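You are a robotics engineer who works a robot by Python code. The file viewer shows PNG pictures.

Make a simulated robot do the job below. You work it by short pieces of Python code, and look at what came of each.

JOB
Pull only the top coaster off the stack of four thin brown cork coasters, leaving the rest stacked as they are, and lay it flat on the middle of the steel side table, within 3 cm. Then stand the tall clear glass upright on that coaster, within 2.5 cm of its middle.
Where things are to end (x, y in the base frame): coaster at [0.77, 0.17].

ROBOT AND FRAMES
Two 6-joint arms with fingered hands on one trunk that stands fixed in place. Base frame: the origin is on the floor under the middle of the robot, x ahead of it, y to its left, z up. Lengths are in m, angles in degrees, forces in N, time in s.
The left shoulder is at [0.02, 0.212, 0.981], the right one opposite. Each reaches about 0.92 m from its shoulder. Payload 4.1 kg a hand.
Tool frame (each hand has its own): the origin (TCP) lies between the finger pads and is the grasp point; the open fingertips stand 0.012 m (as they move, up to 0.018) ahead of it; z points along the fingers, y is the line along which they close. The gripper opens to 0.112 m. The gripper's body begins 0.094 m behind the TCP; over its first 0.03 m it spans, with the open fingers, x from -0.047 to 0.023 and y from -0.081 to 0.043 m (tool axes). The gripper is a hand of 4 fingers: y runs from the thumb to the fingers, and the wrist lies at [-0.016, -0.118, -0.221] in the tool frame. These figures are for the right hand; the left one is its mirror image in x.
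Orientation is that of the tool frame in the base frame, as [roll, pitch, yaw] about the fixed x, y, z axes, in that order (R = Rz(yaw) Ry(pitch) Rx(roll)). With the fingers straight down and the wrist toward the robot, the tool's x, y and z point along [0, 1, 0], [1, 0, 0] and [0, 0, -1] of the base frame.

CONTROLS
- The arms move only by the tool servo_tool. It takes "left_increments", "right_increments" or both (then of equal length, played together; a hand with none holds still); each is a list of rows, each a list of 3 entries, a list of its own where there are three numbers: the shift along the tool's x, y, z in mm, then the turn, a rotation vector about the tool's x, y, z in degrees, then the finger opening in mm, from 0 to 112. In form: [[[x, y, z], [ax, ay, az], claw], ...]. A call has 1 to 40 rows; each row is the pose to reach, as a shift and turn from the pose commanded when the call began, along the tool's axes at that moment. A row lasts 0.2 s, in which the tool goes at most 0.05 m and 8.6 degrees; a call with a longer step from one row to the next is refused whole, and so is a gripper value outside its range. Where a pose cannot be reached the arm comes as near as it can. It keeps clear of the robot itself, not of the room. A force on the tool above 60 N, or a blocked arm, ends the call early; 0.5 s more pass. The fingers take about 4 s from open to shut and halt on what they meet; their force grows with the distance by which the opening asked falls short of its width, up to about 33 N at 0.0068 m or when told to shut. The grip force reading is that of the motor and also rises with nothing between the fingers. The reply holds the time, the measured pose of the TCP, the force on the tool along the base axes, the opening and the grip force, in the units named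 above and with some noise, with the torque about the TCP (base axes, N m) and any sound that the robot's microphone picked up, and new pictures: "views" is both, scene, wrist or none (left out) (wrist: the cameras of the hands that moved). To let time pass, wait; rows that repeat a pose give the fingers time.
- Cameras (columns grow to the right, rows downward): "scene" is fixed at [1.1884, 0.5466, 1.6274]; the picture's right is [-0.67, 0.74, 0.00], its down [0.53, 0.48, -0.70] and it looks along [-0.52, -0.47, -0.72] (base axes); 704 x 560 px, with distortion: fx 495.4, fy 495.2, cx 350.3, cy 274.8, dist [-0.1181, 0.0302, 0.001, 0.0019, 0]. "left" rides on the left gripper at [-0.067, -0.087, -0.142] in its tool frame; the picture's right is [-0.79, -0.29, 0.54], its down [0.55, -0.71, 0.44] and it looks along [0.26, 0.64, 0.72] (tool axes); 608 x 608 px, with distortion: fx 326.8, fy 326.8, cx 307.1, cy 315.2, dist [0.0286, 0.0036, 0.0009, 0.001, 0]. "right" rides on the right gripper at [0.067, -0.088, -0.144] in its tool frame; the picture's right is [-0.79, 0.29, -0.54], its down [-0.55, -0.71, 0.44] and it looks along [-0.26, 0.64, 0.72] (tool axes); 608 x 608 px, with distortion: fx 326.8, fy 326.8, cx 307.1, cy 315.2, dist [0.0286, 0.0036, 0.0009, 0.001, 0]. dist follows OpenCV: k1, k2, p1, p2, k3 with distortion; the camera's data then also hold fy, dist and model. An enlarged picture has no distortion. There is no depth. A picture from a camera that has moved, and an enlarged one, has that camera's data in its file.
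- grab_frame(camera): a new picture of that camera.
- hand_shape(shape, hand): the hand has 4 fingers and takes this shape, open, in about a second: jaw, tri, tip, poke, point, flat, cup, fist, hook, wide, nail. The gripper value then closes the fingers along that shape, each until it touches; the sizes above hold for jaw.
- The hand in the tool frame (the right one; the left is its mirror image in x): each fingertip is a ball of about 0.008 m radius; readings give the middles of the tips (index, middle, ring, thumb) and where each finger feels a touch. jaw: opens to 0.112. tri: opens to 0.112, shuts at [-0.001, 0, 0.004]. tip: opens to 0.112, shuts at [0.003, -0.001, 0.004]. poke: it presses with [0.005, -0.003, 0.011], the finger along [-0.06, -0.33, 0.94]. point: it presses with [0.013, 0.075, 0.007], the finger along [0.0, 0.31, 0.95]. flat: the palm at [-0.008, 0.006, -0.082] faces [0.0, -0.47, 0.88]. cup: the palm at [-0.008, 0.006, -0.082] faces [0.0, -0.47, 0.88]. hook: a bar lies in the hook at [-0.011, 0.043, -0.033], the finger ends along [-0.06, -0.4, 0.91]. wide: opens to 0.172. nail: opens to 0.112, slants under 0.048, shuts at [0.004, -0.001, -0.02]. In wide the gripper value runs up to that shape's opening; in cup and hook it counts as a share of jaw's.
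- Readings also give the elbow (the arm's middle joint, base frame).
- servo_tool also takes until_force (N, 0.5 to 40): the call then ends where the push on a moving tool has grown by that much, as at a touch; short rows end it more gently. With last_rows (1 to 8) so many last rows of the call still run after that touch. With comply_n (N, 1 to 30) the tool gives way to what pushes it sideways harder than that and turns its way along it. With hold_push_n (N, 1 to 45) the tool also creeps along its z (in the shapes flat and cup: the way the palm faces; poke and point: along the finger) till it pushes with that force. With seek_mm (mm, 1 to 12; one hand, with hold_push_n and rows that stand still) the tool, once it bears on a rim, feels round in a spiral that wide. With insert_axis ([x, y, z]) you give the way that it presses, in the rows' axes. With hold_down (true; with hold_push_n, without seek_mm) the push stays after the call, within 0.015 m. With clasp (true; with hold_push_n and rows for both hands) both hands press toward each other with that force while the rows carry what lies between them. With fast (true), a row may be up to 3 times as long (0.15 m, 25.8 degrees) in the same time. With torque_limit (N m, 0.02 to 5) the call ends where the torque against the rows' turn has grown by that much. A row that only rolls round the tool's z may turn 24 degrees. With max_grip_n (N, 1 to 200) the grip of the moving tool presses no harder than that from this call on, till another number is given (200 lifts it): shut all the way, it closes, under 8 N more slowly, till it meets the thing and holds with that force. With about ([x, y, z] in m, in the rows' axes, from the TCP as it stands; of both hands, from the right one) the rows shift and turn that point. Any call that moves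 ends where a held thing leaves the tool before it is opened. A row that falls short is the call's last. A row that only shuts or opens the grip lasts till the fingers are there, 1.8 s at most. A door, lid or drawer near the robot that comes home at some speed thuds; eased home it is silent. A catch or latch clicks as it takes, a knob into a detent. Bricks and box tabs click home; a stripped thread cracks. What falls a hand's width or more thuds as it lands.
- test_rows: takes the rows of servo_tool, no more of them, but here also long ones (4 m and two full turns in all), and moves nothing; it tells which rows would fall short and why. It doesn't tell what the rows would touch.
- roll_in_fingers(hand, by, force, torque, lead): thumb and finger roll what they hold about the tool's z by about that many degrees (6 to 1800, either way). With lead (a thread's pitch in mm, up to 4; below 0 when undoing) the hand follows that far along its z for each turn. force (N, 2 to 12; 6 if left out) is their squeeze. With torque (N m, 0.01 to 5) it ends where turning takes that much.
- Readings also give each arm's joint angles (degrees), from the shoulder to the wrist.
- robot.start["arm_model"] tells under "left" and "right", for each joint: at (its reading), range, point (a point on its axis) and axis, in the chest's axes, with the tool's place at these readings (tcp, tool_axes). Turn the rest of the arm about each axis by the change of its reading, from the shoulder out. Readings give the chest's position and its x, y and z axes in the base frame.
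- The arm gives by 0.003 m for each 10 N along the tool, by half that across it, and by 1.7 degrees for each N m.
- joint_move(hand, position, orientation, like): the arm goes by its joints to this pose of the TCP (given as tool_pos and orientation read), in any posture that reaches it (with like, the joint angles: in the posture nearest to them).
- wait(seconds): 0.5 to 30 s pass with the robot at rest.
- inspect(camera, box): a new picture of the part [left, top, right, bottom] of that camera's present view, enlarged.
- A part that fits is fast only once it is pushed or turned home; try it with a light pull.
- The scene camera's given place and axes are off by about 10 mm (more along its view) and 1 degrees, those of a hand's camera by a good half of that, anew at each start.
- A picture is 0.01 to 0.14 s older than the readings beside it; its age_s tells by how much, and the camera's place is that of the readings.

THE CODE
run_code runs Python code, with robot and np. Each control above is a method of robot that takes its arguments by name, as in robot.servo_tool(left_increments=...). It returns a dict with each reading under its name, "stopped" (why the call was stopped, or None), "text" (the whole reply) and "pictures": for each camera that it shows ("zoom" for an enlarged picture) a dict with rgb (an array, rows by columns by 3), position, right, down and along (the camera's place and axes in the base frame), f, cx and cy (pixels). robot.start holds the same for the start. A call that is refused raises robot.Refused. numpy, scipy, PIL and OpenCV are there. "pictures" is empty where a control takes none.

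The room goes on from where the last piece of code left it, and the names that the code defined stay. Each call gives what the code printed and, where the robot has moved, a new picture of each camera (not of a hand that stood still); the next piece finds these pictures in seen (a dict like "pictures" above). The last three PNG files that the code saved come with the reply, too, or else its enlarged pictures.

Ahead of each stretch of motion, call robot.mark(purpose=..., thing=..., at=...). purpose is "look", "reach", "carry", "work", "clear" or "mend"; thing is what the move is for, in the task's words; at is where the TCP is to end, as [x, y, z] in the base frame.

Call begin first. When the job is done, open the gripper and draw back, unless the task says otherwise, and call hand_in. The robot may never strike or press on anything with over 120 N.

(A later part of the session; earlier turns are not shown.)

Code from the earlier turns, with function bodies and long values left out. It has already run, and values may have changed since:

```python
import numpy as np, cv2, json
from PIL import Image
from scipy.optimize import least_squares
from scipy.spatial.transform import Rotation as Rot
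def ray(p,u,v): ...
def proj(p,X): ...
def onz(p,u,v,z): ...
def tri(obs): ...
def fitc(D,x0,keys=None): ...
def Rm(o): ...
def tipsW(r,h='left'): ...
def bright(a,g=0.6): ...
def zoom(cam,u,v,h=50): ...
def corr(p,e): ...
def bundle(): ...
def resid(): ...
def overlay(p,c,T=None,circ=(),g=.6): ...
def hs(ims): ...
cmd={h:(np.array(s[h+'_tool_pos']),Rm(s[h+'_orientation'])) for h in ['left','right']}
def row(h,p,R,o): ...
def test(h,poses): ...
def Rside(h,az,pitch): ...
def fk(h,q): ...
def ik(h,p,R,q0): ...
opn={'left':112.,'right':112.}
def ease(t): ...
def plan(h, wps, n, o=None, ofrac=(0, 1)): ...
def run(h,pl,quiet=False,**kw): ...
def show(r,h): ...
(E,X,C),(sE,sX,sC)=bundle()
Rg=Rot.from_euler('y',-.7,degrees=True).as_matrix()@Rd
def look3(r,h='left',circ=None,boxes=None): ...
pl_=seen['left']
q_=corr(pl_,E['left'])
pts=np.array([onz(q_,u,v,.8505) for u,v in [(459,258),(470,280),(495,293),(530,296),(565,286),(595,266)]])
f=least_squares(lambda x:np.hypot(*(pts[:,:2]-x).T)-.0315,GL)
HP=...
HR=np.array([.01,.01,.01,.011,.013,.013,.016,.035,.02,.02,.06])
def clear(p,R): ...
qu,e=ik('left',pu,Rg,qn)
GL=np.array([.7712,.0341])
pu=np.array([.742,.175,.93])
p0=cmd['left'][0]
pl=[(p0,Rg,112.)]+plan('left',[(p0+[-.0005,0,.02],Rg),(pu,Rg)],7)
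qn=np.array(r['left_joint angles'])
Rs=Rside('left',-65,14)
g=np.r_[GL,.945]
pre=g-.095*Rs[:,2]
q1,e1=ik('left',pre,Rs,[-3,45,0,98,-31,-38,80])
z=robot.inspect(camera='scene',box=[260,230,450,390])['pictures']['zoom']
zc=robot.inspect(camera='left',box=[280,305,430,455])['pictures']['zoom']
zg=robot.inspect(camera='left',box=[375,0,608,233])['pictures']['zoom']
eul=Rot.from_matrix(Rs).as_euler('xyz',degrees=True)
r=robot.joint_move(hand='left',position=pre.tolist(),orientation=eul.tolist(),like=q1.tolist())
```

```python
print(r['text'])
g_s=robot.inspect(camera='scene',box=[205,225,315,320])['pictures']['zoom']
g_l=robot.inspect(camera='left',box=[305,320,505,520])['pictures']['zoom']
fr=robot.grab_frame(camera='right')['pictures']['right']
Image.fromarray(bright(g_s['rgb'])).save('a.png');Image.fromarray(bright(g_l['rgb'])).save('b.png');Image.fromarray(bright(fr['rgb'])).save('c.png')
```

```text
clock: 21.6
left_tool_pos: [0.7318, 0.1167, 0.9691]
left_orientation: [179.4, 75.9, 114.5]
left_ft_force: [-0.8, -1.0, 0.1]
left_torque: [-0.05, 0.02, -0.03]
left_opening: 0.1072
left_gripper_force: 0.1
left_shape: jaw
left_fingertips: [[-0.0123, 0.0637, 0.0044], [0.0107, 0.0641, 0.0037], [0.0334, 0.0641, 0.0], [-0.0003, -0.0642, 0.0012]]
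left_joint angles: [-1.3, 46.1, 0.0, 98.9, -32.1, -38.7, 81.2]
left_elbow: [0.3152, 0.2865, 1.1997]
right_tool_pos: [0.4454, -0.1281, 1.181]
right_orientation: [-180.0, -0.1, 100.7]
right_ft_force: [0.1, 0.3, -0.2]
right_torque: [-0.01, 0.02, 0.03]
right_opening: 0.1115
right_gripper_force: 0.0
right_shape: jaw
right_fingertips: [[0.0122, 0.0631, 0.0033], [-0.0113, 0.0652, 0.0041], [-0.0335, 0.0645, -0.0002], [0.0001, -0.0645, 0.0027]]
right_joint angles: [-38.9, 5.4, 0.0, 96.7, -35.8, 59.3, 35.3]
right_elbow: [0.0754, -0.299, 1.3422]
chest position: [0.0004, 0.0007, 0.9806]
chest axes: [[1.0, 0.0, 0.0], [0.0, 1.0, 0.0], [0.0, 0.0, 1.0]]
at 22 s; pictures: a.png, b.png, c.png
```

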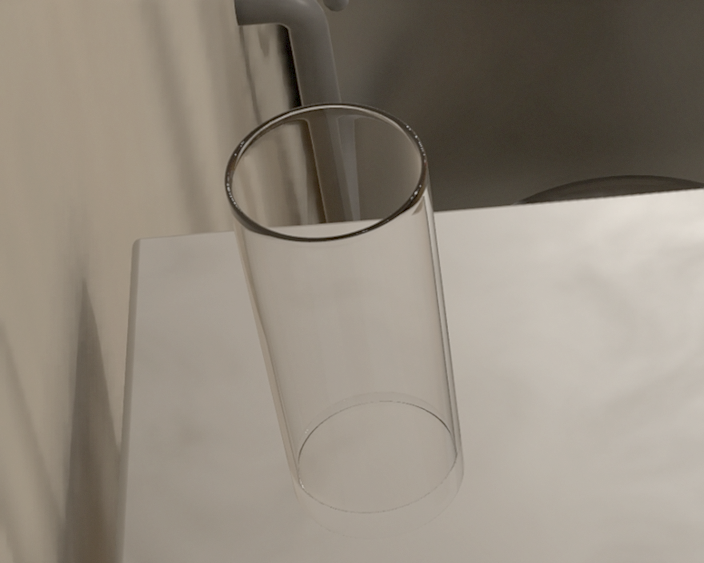

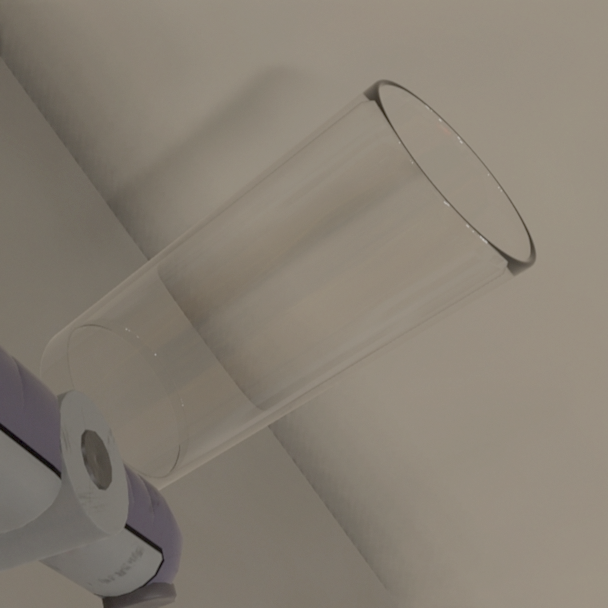

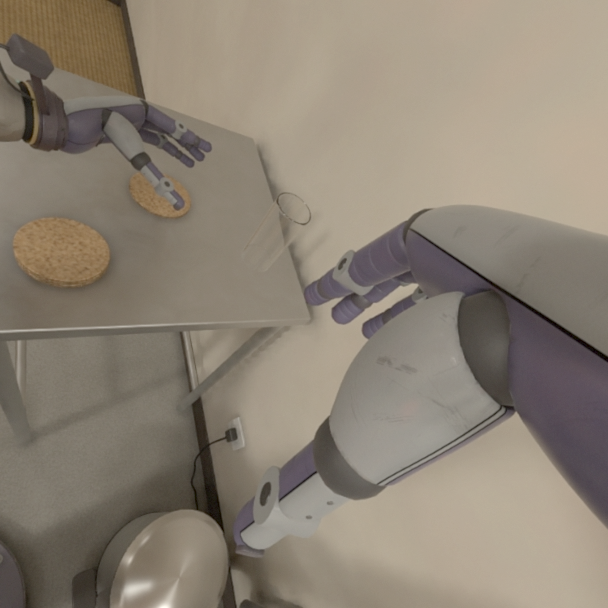

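```python
def fit_at(p,c,pts,z,r0=None):
    q=corr(p,E[c]);W=np.array([onz(q,u,v,z) for u,v in pts])
    f=least_squares(lambda x:np.hypot(*(W[:,:2]-x[:2]).T)-(r0 or x[2]),np.r_[W[:,:2].mean(0),.04]);return f.x
a=fit_at(g_s,'scene',[(225,185),(240,140),(280,112),(330,103),(385,113),(418,140),(429,172),(412,210),(370,233),(315,242),(265,234),(235,212)],.998);print(a)
GL2=a[:2]+(GL-C['rim'][:2])
CO=fit_at(zc,'left',[(67,335),(95,210),(170,122),(250,75),(325,62),(420,86),(495,155),(530,270),(512,370),(440,485),(340,547),(180,541),(95,455)],.855);print('coaster',CO)
g_r=robot.inspect(camera='right',box=[220,175,330,285])['pictures']['zoom']
cc=[[*GL2,.998,.0323],[*GL2,.851,.031]]
Image.fromarray(hs([overlay(g_s,'scene',None,cc),overlay(g_l,'left',None,cc),overlay(g_r,'right',None,cc)])).save('a.png')
d=(X['B']-X['A'])[:2];d/=np.linalg.norm(d);nw=np.array([-d[1],d[0]])
print(GL2,'moved',GL2-GL,'to table edge at wall',(GL2-X['A'][:2])@nw)
for az in [-65,-70]:
    R=Rside('left',az,14);g=np.r_[GL2,.945]
    print(az,ik('left',g,R,q1),((g+HP@R.T)[:,:2]-X['A'][:2])@nw-HR)
```

```text
[ 0.8119 -0.022   0.0323]
coaster [0.7666 0.1699 0.0494]
[ 0.8134 -0.0226] moved [ 0.0422 -0.0567] to table edge at wall 0.08872797494999363
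-65 (array([-13.5485,  65.1189,   0.    ,  68.3292, -19.4399, -24.9294,
        77.4285]), np.float64(5.410807766325536e-10)) [0.0454 0.0505 0.059  0.1023 0.0828 0.0942 0.1312 0.2007 0.14   0.1481
 0.2765]
-70 (array([-11.0106,  65.9716,   0.    ,  67.5884, -35.9112, -26.1048,
        90.4389]), np.float64(3.7833184363579095e-09)) [0.0408 0.0456 0.0537 0.1073 0.0767 0.0876 0.1339 0.2025 0.1362 0.1426
 0.2768]
at 22 s; pictures: a.png
```

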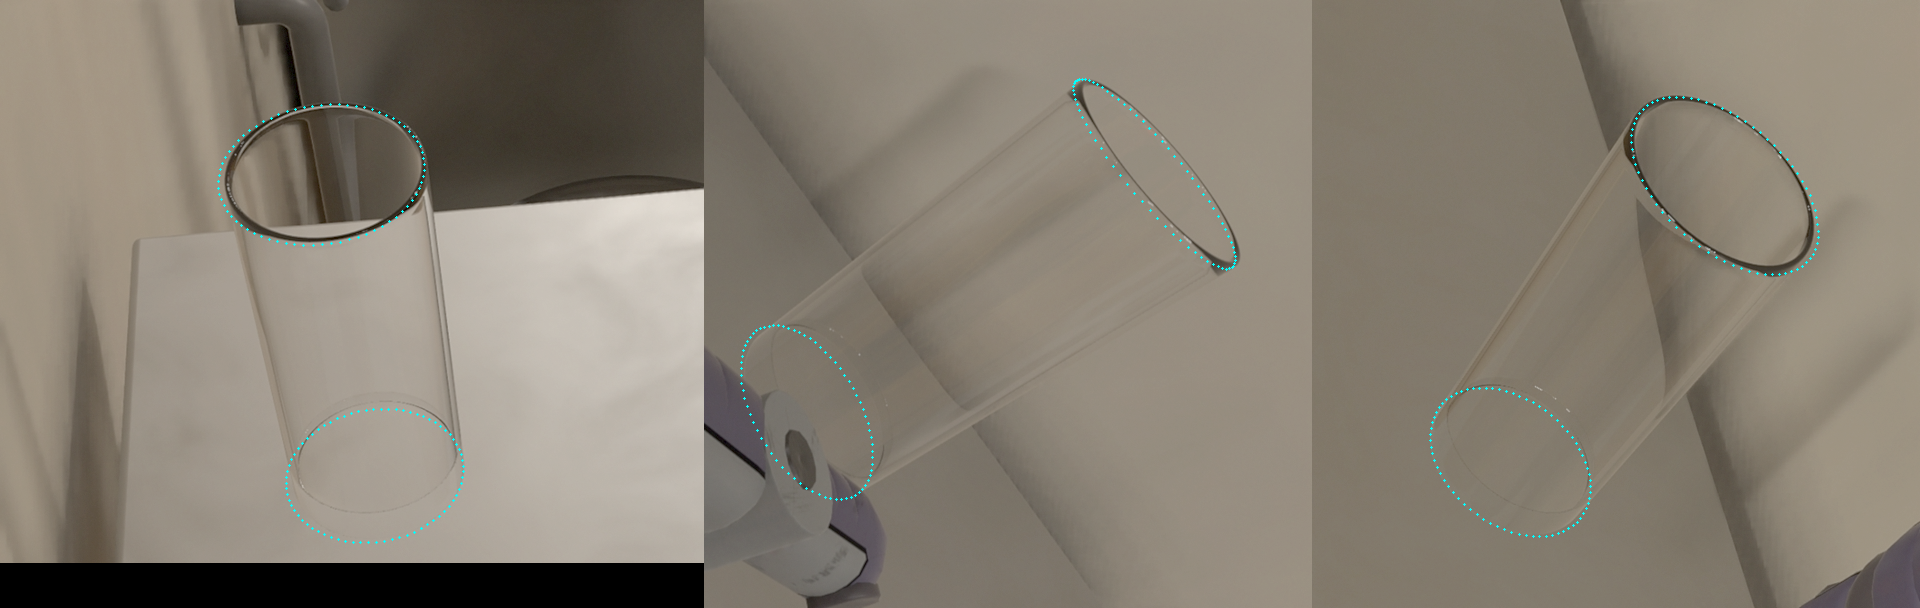

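```python
GL=np.array([.8127,-.0223])
fh=np.r_[Rs[:2,2]/np.linalg.norm(Rs[:2,2]),0]
g=np.r_[GL,.942]-.002*fh
robot.mark(purpose='reach',thing='tall clear glass',at=g.tolist())
r=run('left',plan('left',[(g-.06*fh+[0,0,.008],Rs)],7))
cc=[[*GL,.998,.0323],[*GL,.851,.031]]
Z=look3(r,circ=cc,boxes={'left':[240,240,540,540],'scene':[215,215,365,335],'right':[160,140,320,300]})
```

```text
stopped: None
clock: 23.5
left_tool_pos: [0.7863, 0.0351, 0.9495]
left_orientation: [179.3, 75.8, 114.3]
left_ft_force: [0.5, -0.1, -0.5]
left_torque: [0.0, 0.01, 0.01]
left_opening: 0.1072
left_gripper_force: 0.0
left_shape: jaw
left_fingertips: [[-0.0123, 0.0637, 0.0044], [0.0107, 0.0641, 0.0037], [0.0334, 0.0641, 0.0], [-0.0003, -0.0642, 0.0012]]
left_joint angles: [-8.8, 57.6, 0.0, 81.4, -24.4, -31.3, 79.0]
left_elbow: [0.3468, 0.2205, 1.1555]
left joints allow a turn about the tool's z of: [80.0, -30.0]
[[0.8471 0.0554 0.9605]
 [0.8448 0.0613 0.9384]
 [0.841  0.0696 0.9173]
 [0.7286 0.0069 0.9493]]
at 24 s; pictures: scene, left, a.png, b.png, c.png
```

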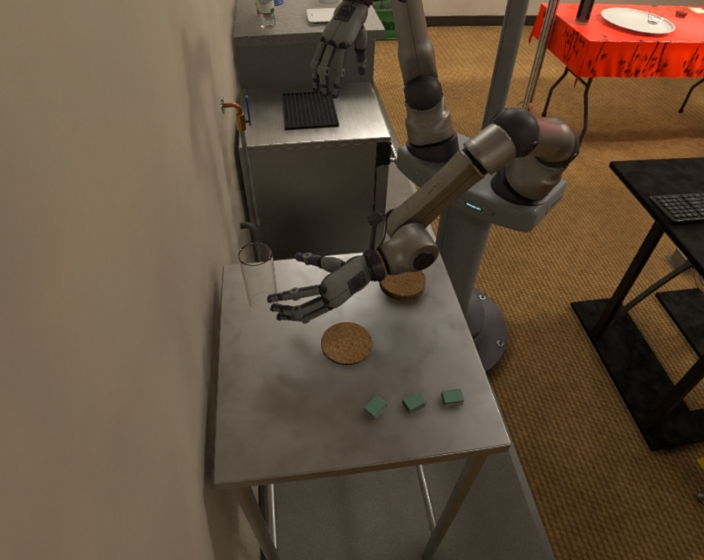

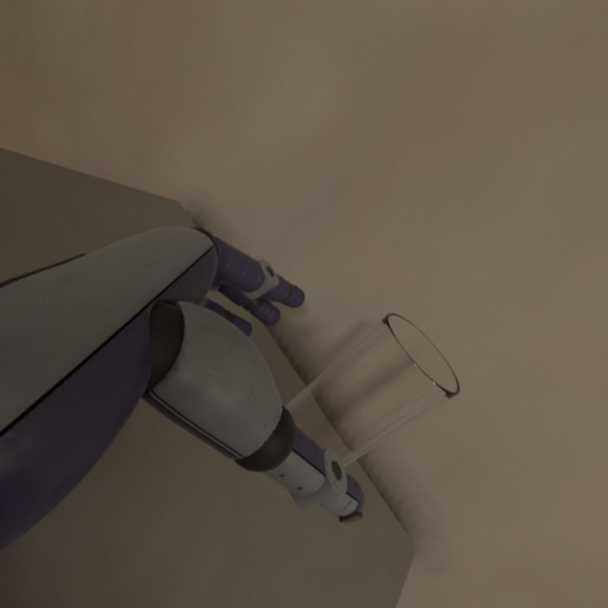

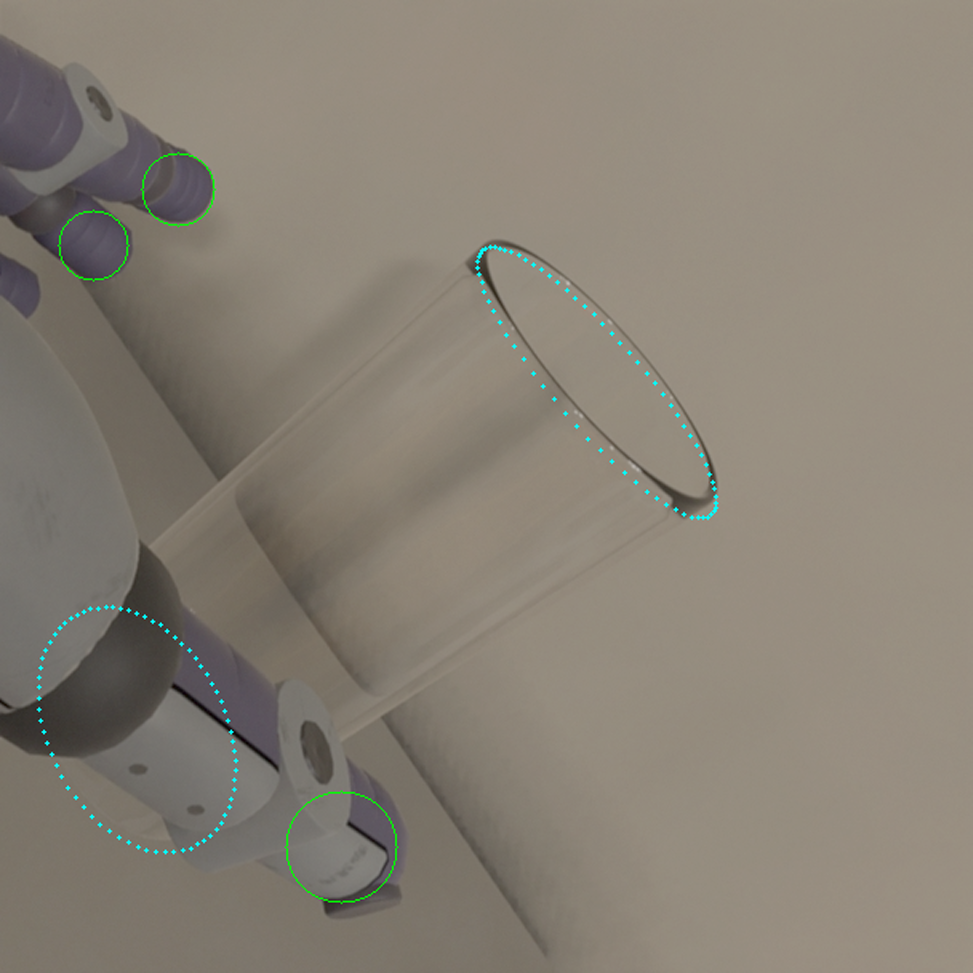

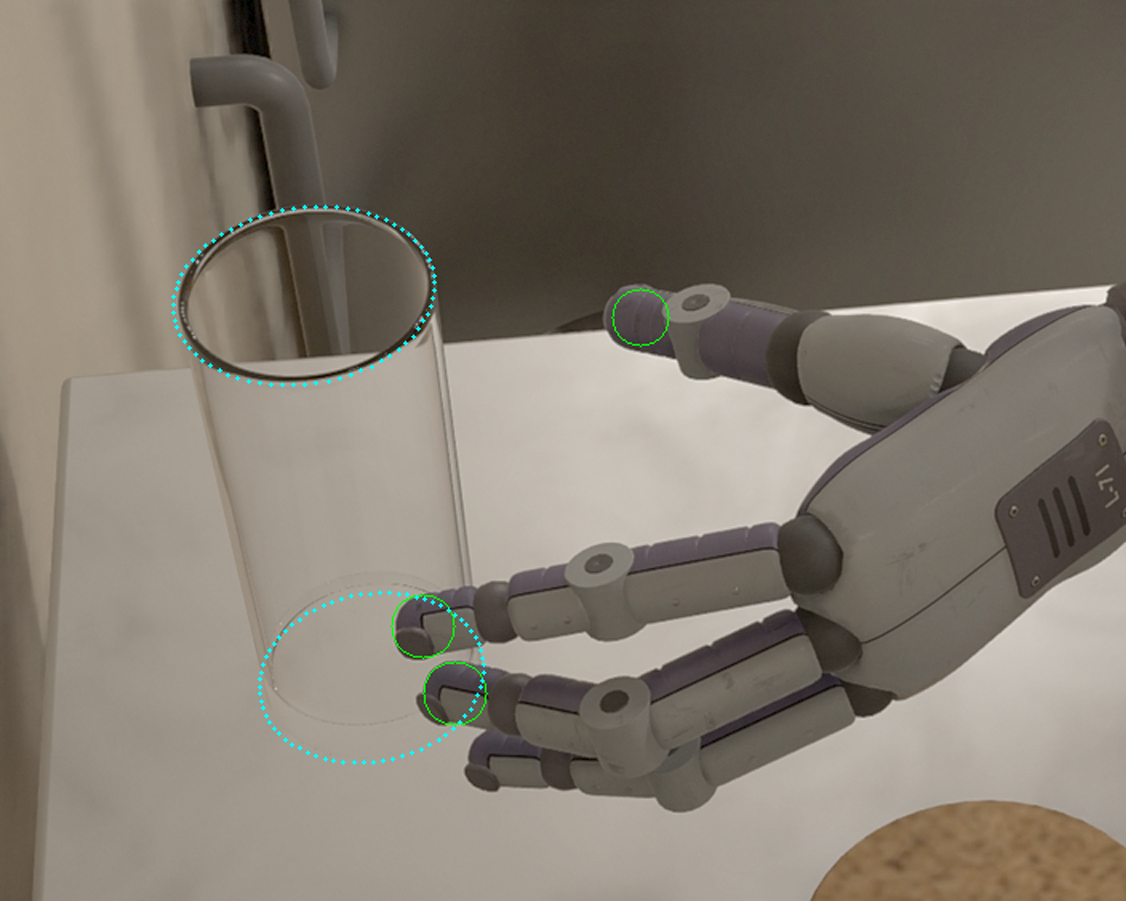

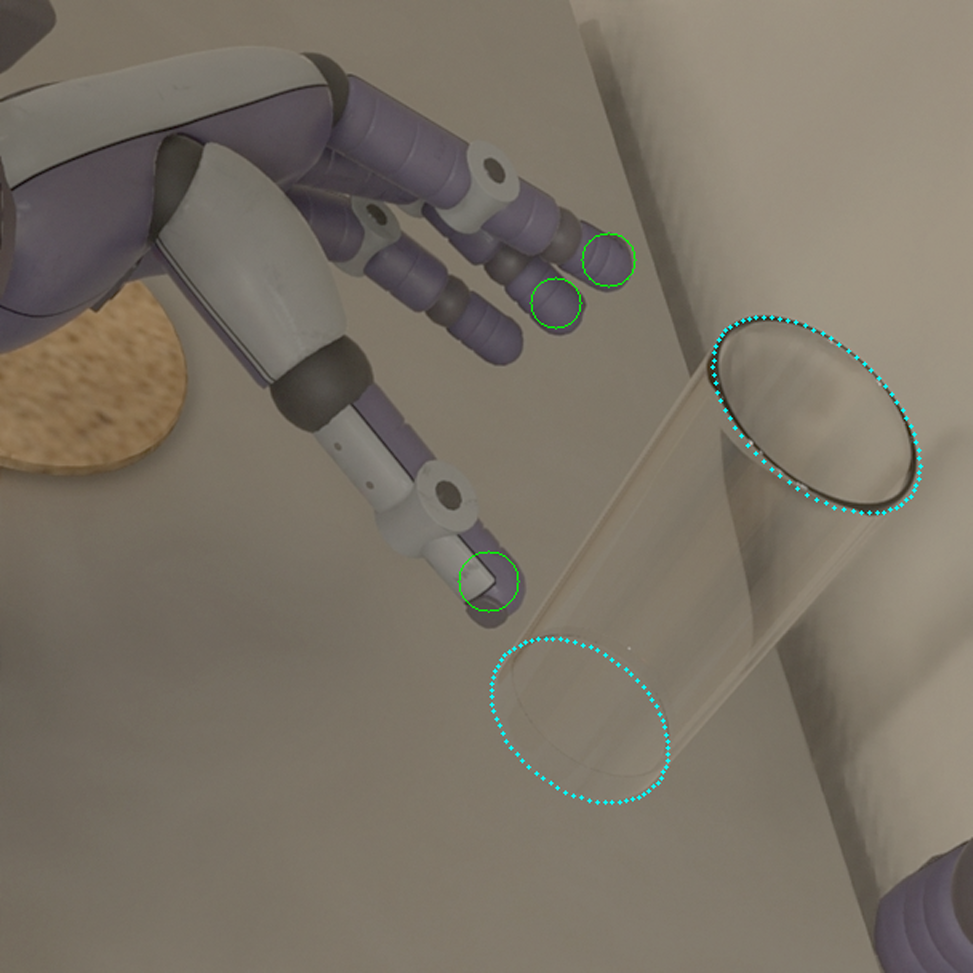

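```python
g=np.r_[GL,.942]-.001*fh
robot.mark(purpose='reach',thing='tall clear glass',at=g.tolist())
pl=plan('left',[(g,Rs)],7,o=92,ofrac=(.4,1))+[(g,Rs,0.)]*3
r=run('left',pl,max_grip_n=14);rgl=r
Z=look3(r,circ=cc,boxes={'left':[220,220,560,560],'scene':[205,215,355,335],'right':[180,150,340,310]})
```

```text
stopped: None
clock: 27.6
left_tool_pos: [0.8138, -0.0202, 0.9419]
left_orientation: [178.9, 75.7, 113.9]
left_ft_force: [0.8, 0.3, 0.0]
left_mean force: [-0.36, 0.05, 0.18]
left_torque: [0.02, 0.0, -0.04]
left_opening: 0.0548
left_gripper_force: 14.1
left_shape: jaw
left_fingertips: [[-0.0085, 0.0329, 0.0038], [0.0103, 0.0342, 0.0036], [0.031, 0.0326, 0.0], [-0.0002, -0.04, 0.0043]]
left_touch: [[-0.0083, 0.0275, 0.0034], [0.0115, 0.0278, 0.0027], [0.0312, 0.0255, 0.0017], [0.0, -0.0335, 0.0041]]
left_joint angles: [-13.2, 65.2, 0.0, 68.6, -19.7, -25.3, 77.1]
left_elbow: [0.3669, 0.1759, 1.1225]
left joints allow a turn about the tool's z of: [60.0, -20.0]
[[ 0.846  -0.0116  0.9494]
 [ 0.8452 -0.0066  0.9312]
 [ 0.8403  0.0006  0.912 ]
 [ 0.7793 -0.0409  0.9408]]
at 28 s; pictures: scene, left, a.png, b.png, c.png
```

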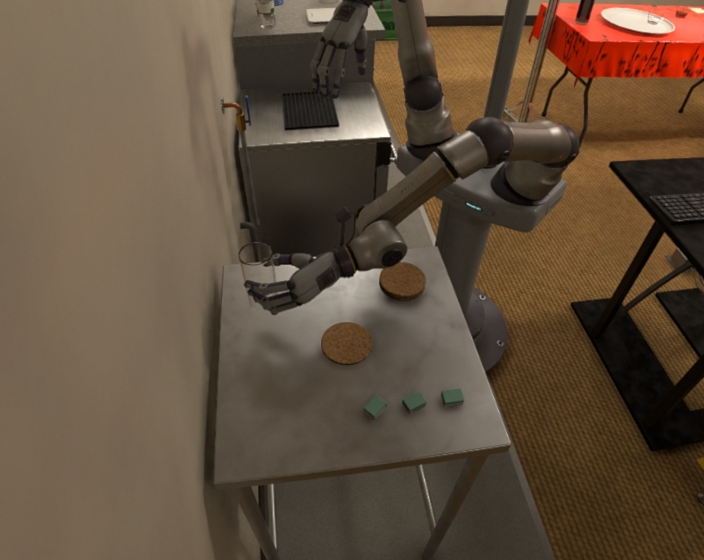

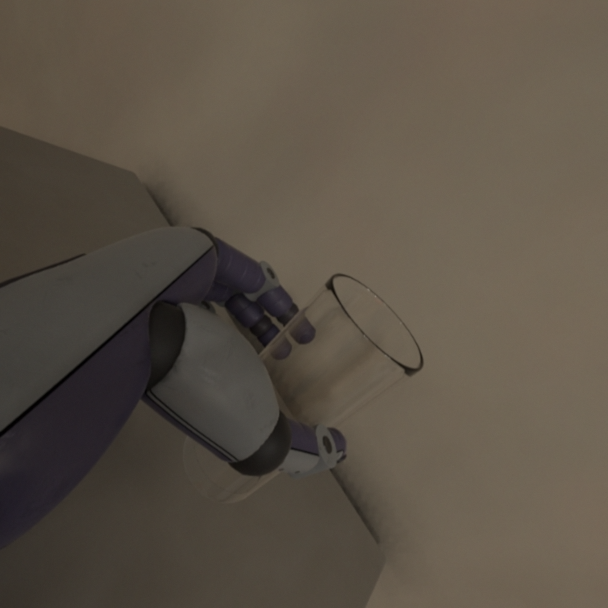

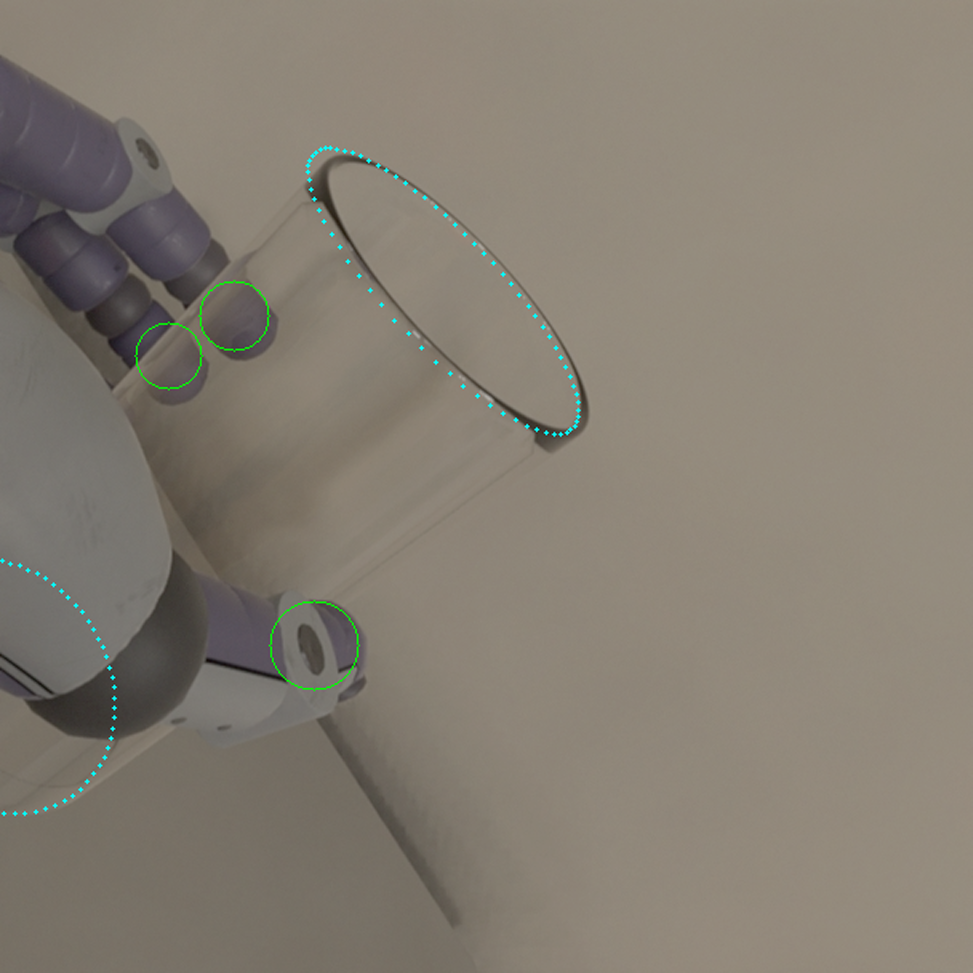

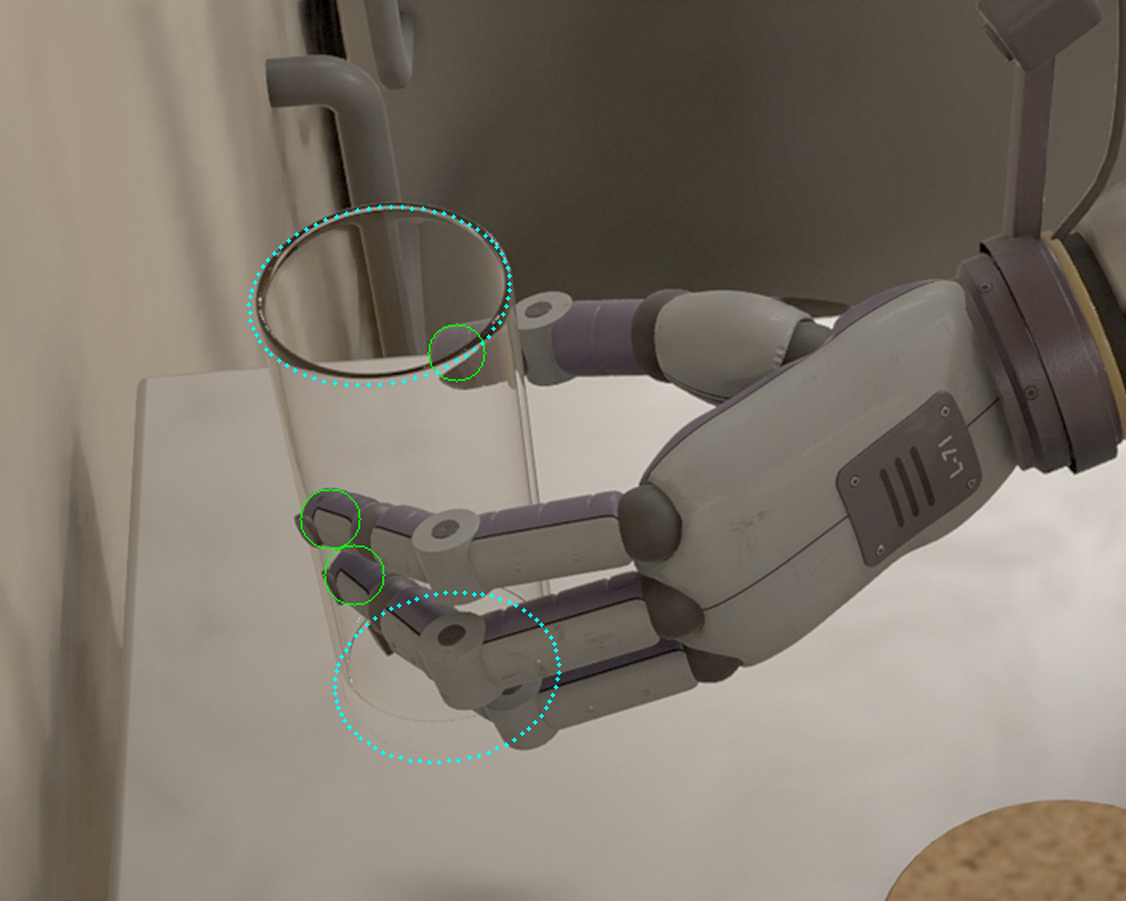

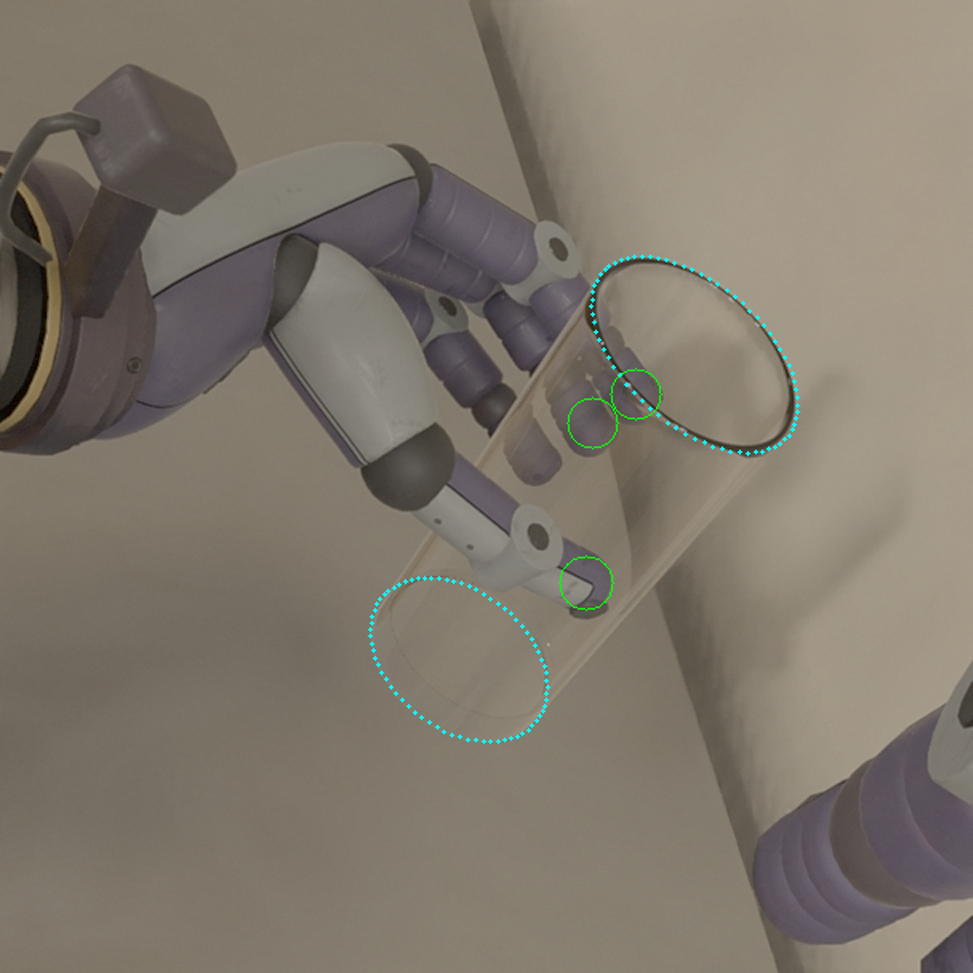

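```python
tp=np.array([.7682,.1715,.948])
robot.mark(purpose='carry',thing='tall clear glass',at=tp.tolist())
r=run('left',plan('left',[(g+[-.001,.003,.025],Rs),((g+tp)/2+[0,0,.05],Rs),(tp+[.001,-.005,.035],Rs),(tp+[0,0,.014],Rs)],17))
cc=[[.7668,.1699,.998+.02,.0323],[.7668,.1699,.871,.031],[.7668,.1699,.855,.0495]]
Z=look3(r,circ=cc,boxes={'left':[140,220,480,560],'scene':[280,255,430,375],'right':[100,80,260,240]})
```

```text
stopped: None
clock: 31.3
left_tool_pos: [0.7671, 0.1726, 0.9602]
left_orientation: [-179.0, 75.9, 115.9]
left_ft_force: [-0.3, 0.5, -3.1]
left_torque: [0.01, -0.02, -0.05]
left_opening: 0.0546
left_gripper_force: 14.3
left_shape: jaw
left_fingertips: [[-0.0085, 0.0329, 0.0038], [0.0103, 0.0342, 0.0036], [0.031, 0.0326, 0.0], [-0.0002, -0.04, 0.0043]]
left_touch: [[-0.0091, 0.0283, 0.0029], [0.0111, 0.0272, 0.0026], [0.031, 0.0253, 0.0018], [0.0008, -0.0339, 0.0036]]
left_joint angles: [5.6, 50.0, 0.0, 88.8, -47.1, -36.5, 93.5]
left_elbow: [0.3255, 0.3123, 1.1699]
left joints allow a turn about the tool's z of: [80.0, -20.0]
[[0.7994 0.1813 0.9674]
 [0.7985 0.1861 0.9492]
 [0.7934 0.1931 0.93  ]
 [0.7326 0.1519 0.9595]]
at 31 s; pictures: scene, left, a.png, b.png, c.png
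```

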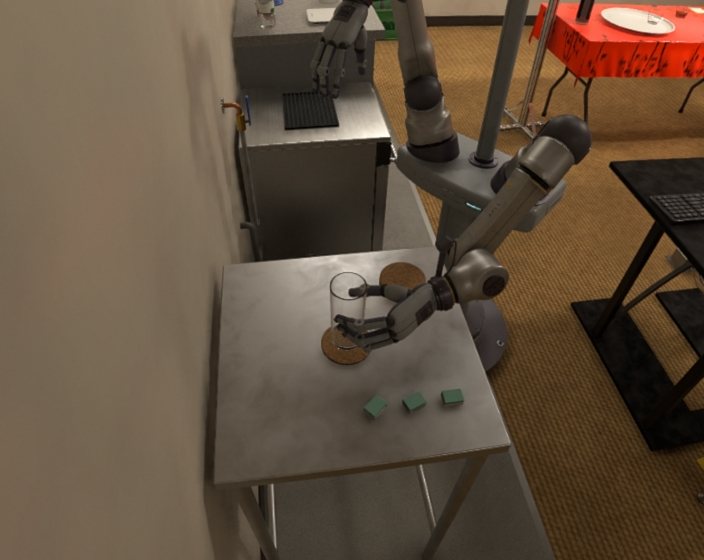

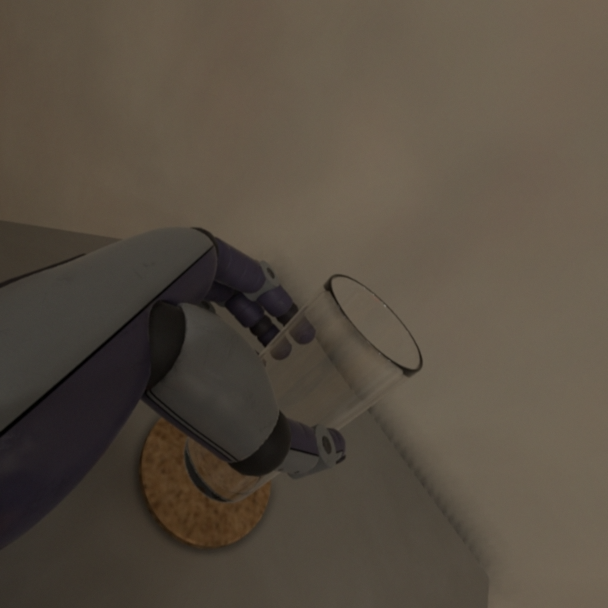

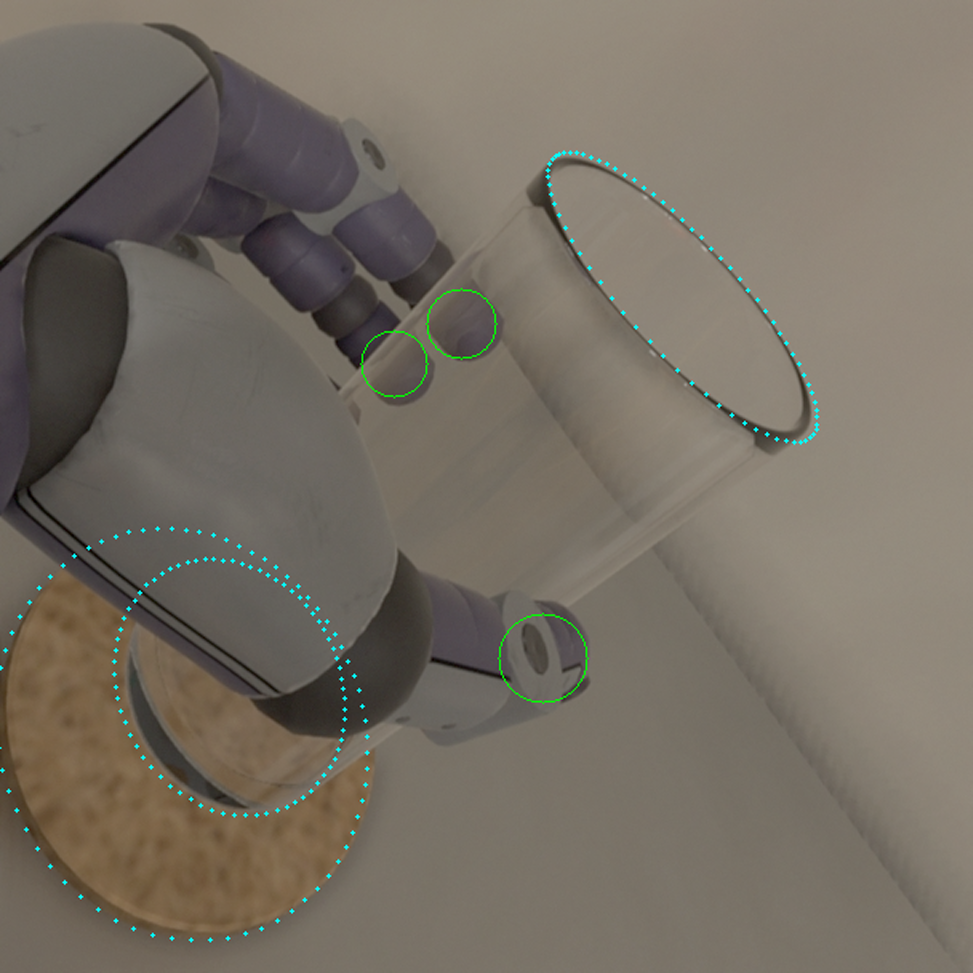

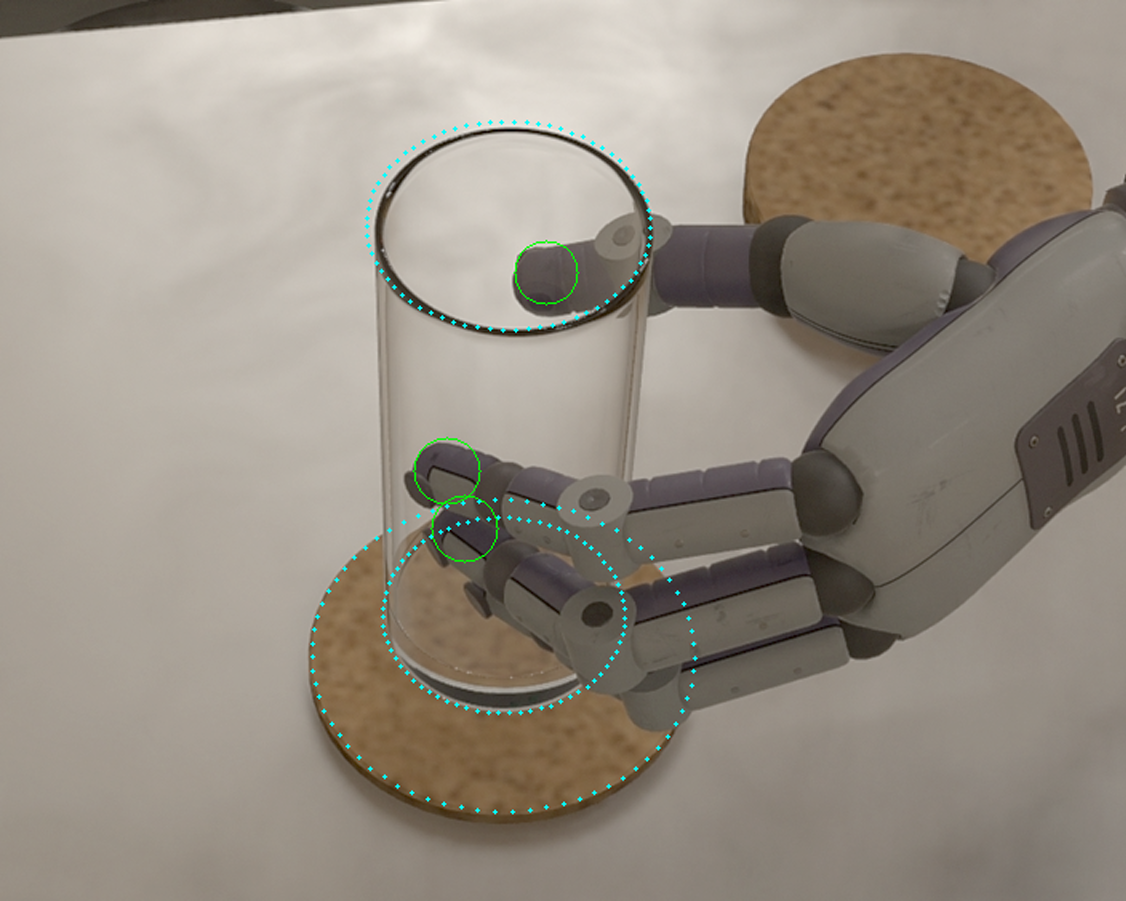

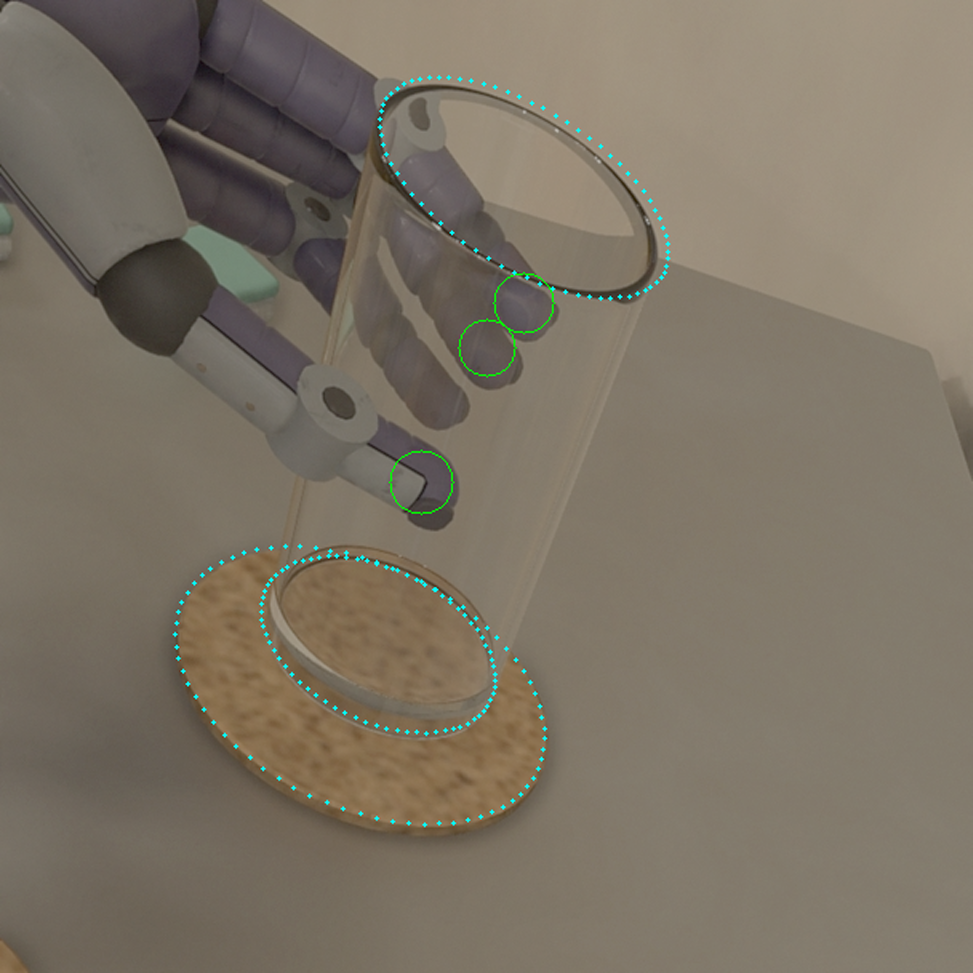

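```python
robot.mark(purpose='carry',thing='tall clear glass',at=tp.tolist())
p0=cmd['left'][0]
r=run('left',[(p0-[0,0,dz/1000],Rs,0) for dz in [3,6.5,9,10.5,11.5,12.5,13.5,14.5,15.5,16.5,17.5]],until_force=3.5)
cc=[[.7668,.1699,1.004,.0323],[.7668,.1699,.856,.031],[.7668,.1699,.855,.0495]]
Z=look3(r,circ=cc,boxes={'scene':[280,255,430,375],'right':[100,80,260,240]})
```

```text
stopped: stopped in row 10 (left hand): the force on the tool changed by as much as was asked; the commanded pose now lies on the row's line, as far along as the tool got
clock: 33.8
left_tool_pos: [0.7677, 0.1715, 0.9497]
left_orientation: [-179.9, 75.9, 115.0]
left_ft_force: [-0.4, 0.2, -2.1]
left_torque: [0.07, -0.01, -0.04]
left_opening: 0.0546
left_gripper_force: 14.0
left_shape: jaw
left_fingertips: [[-0.0085, 0.0329, 0.0038], [0.0103, 0.0342, 0.0036], [0.031, 0.0326, 0.0], [-0.0002, -0.04, 0.0043]]
left_touch: [[-0.0088, 0.0284, 0.0025], [0.0116, 0.0286, 0.0034], [0.0314, 0.0266, 0.0015], [-0.0002, -0.0343, 0.0042]]
left_joint angles: [5.8, 51.2, 0.0, 88.9, -46.1, -37.6, 91.9]
left_elbow: [0.3277, 0.313, 1.1618]
left joints allow a turn about the tool's z of: [70.0, -20.0]
stopped in row 10 (left hand): the force on the tool changed by as much as was asked; the commanded pose now lies on the row's line, as far along as the tool got
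[[0.8    0.1801 0.957 ]
 [0.7991 0.185  0.9388]
 [0.7941 0.1921 0.9196]
 [0.7332 0.1508 0.9489]]
at 34 s; pictures: scene, left, a.png, b.png
```

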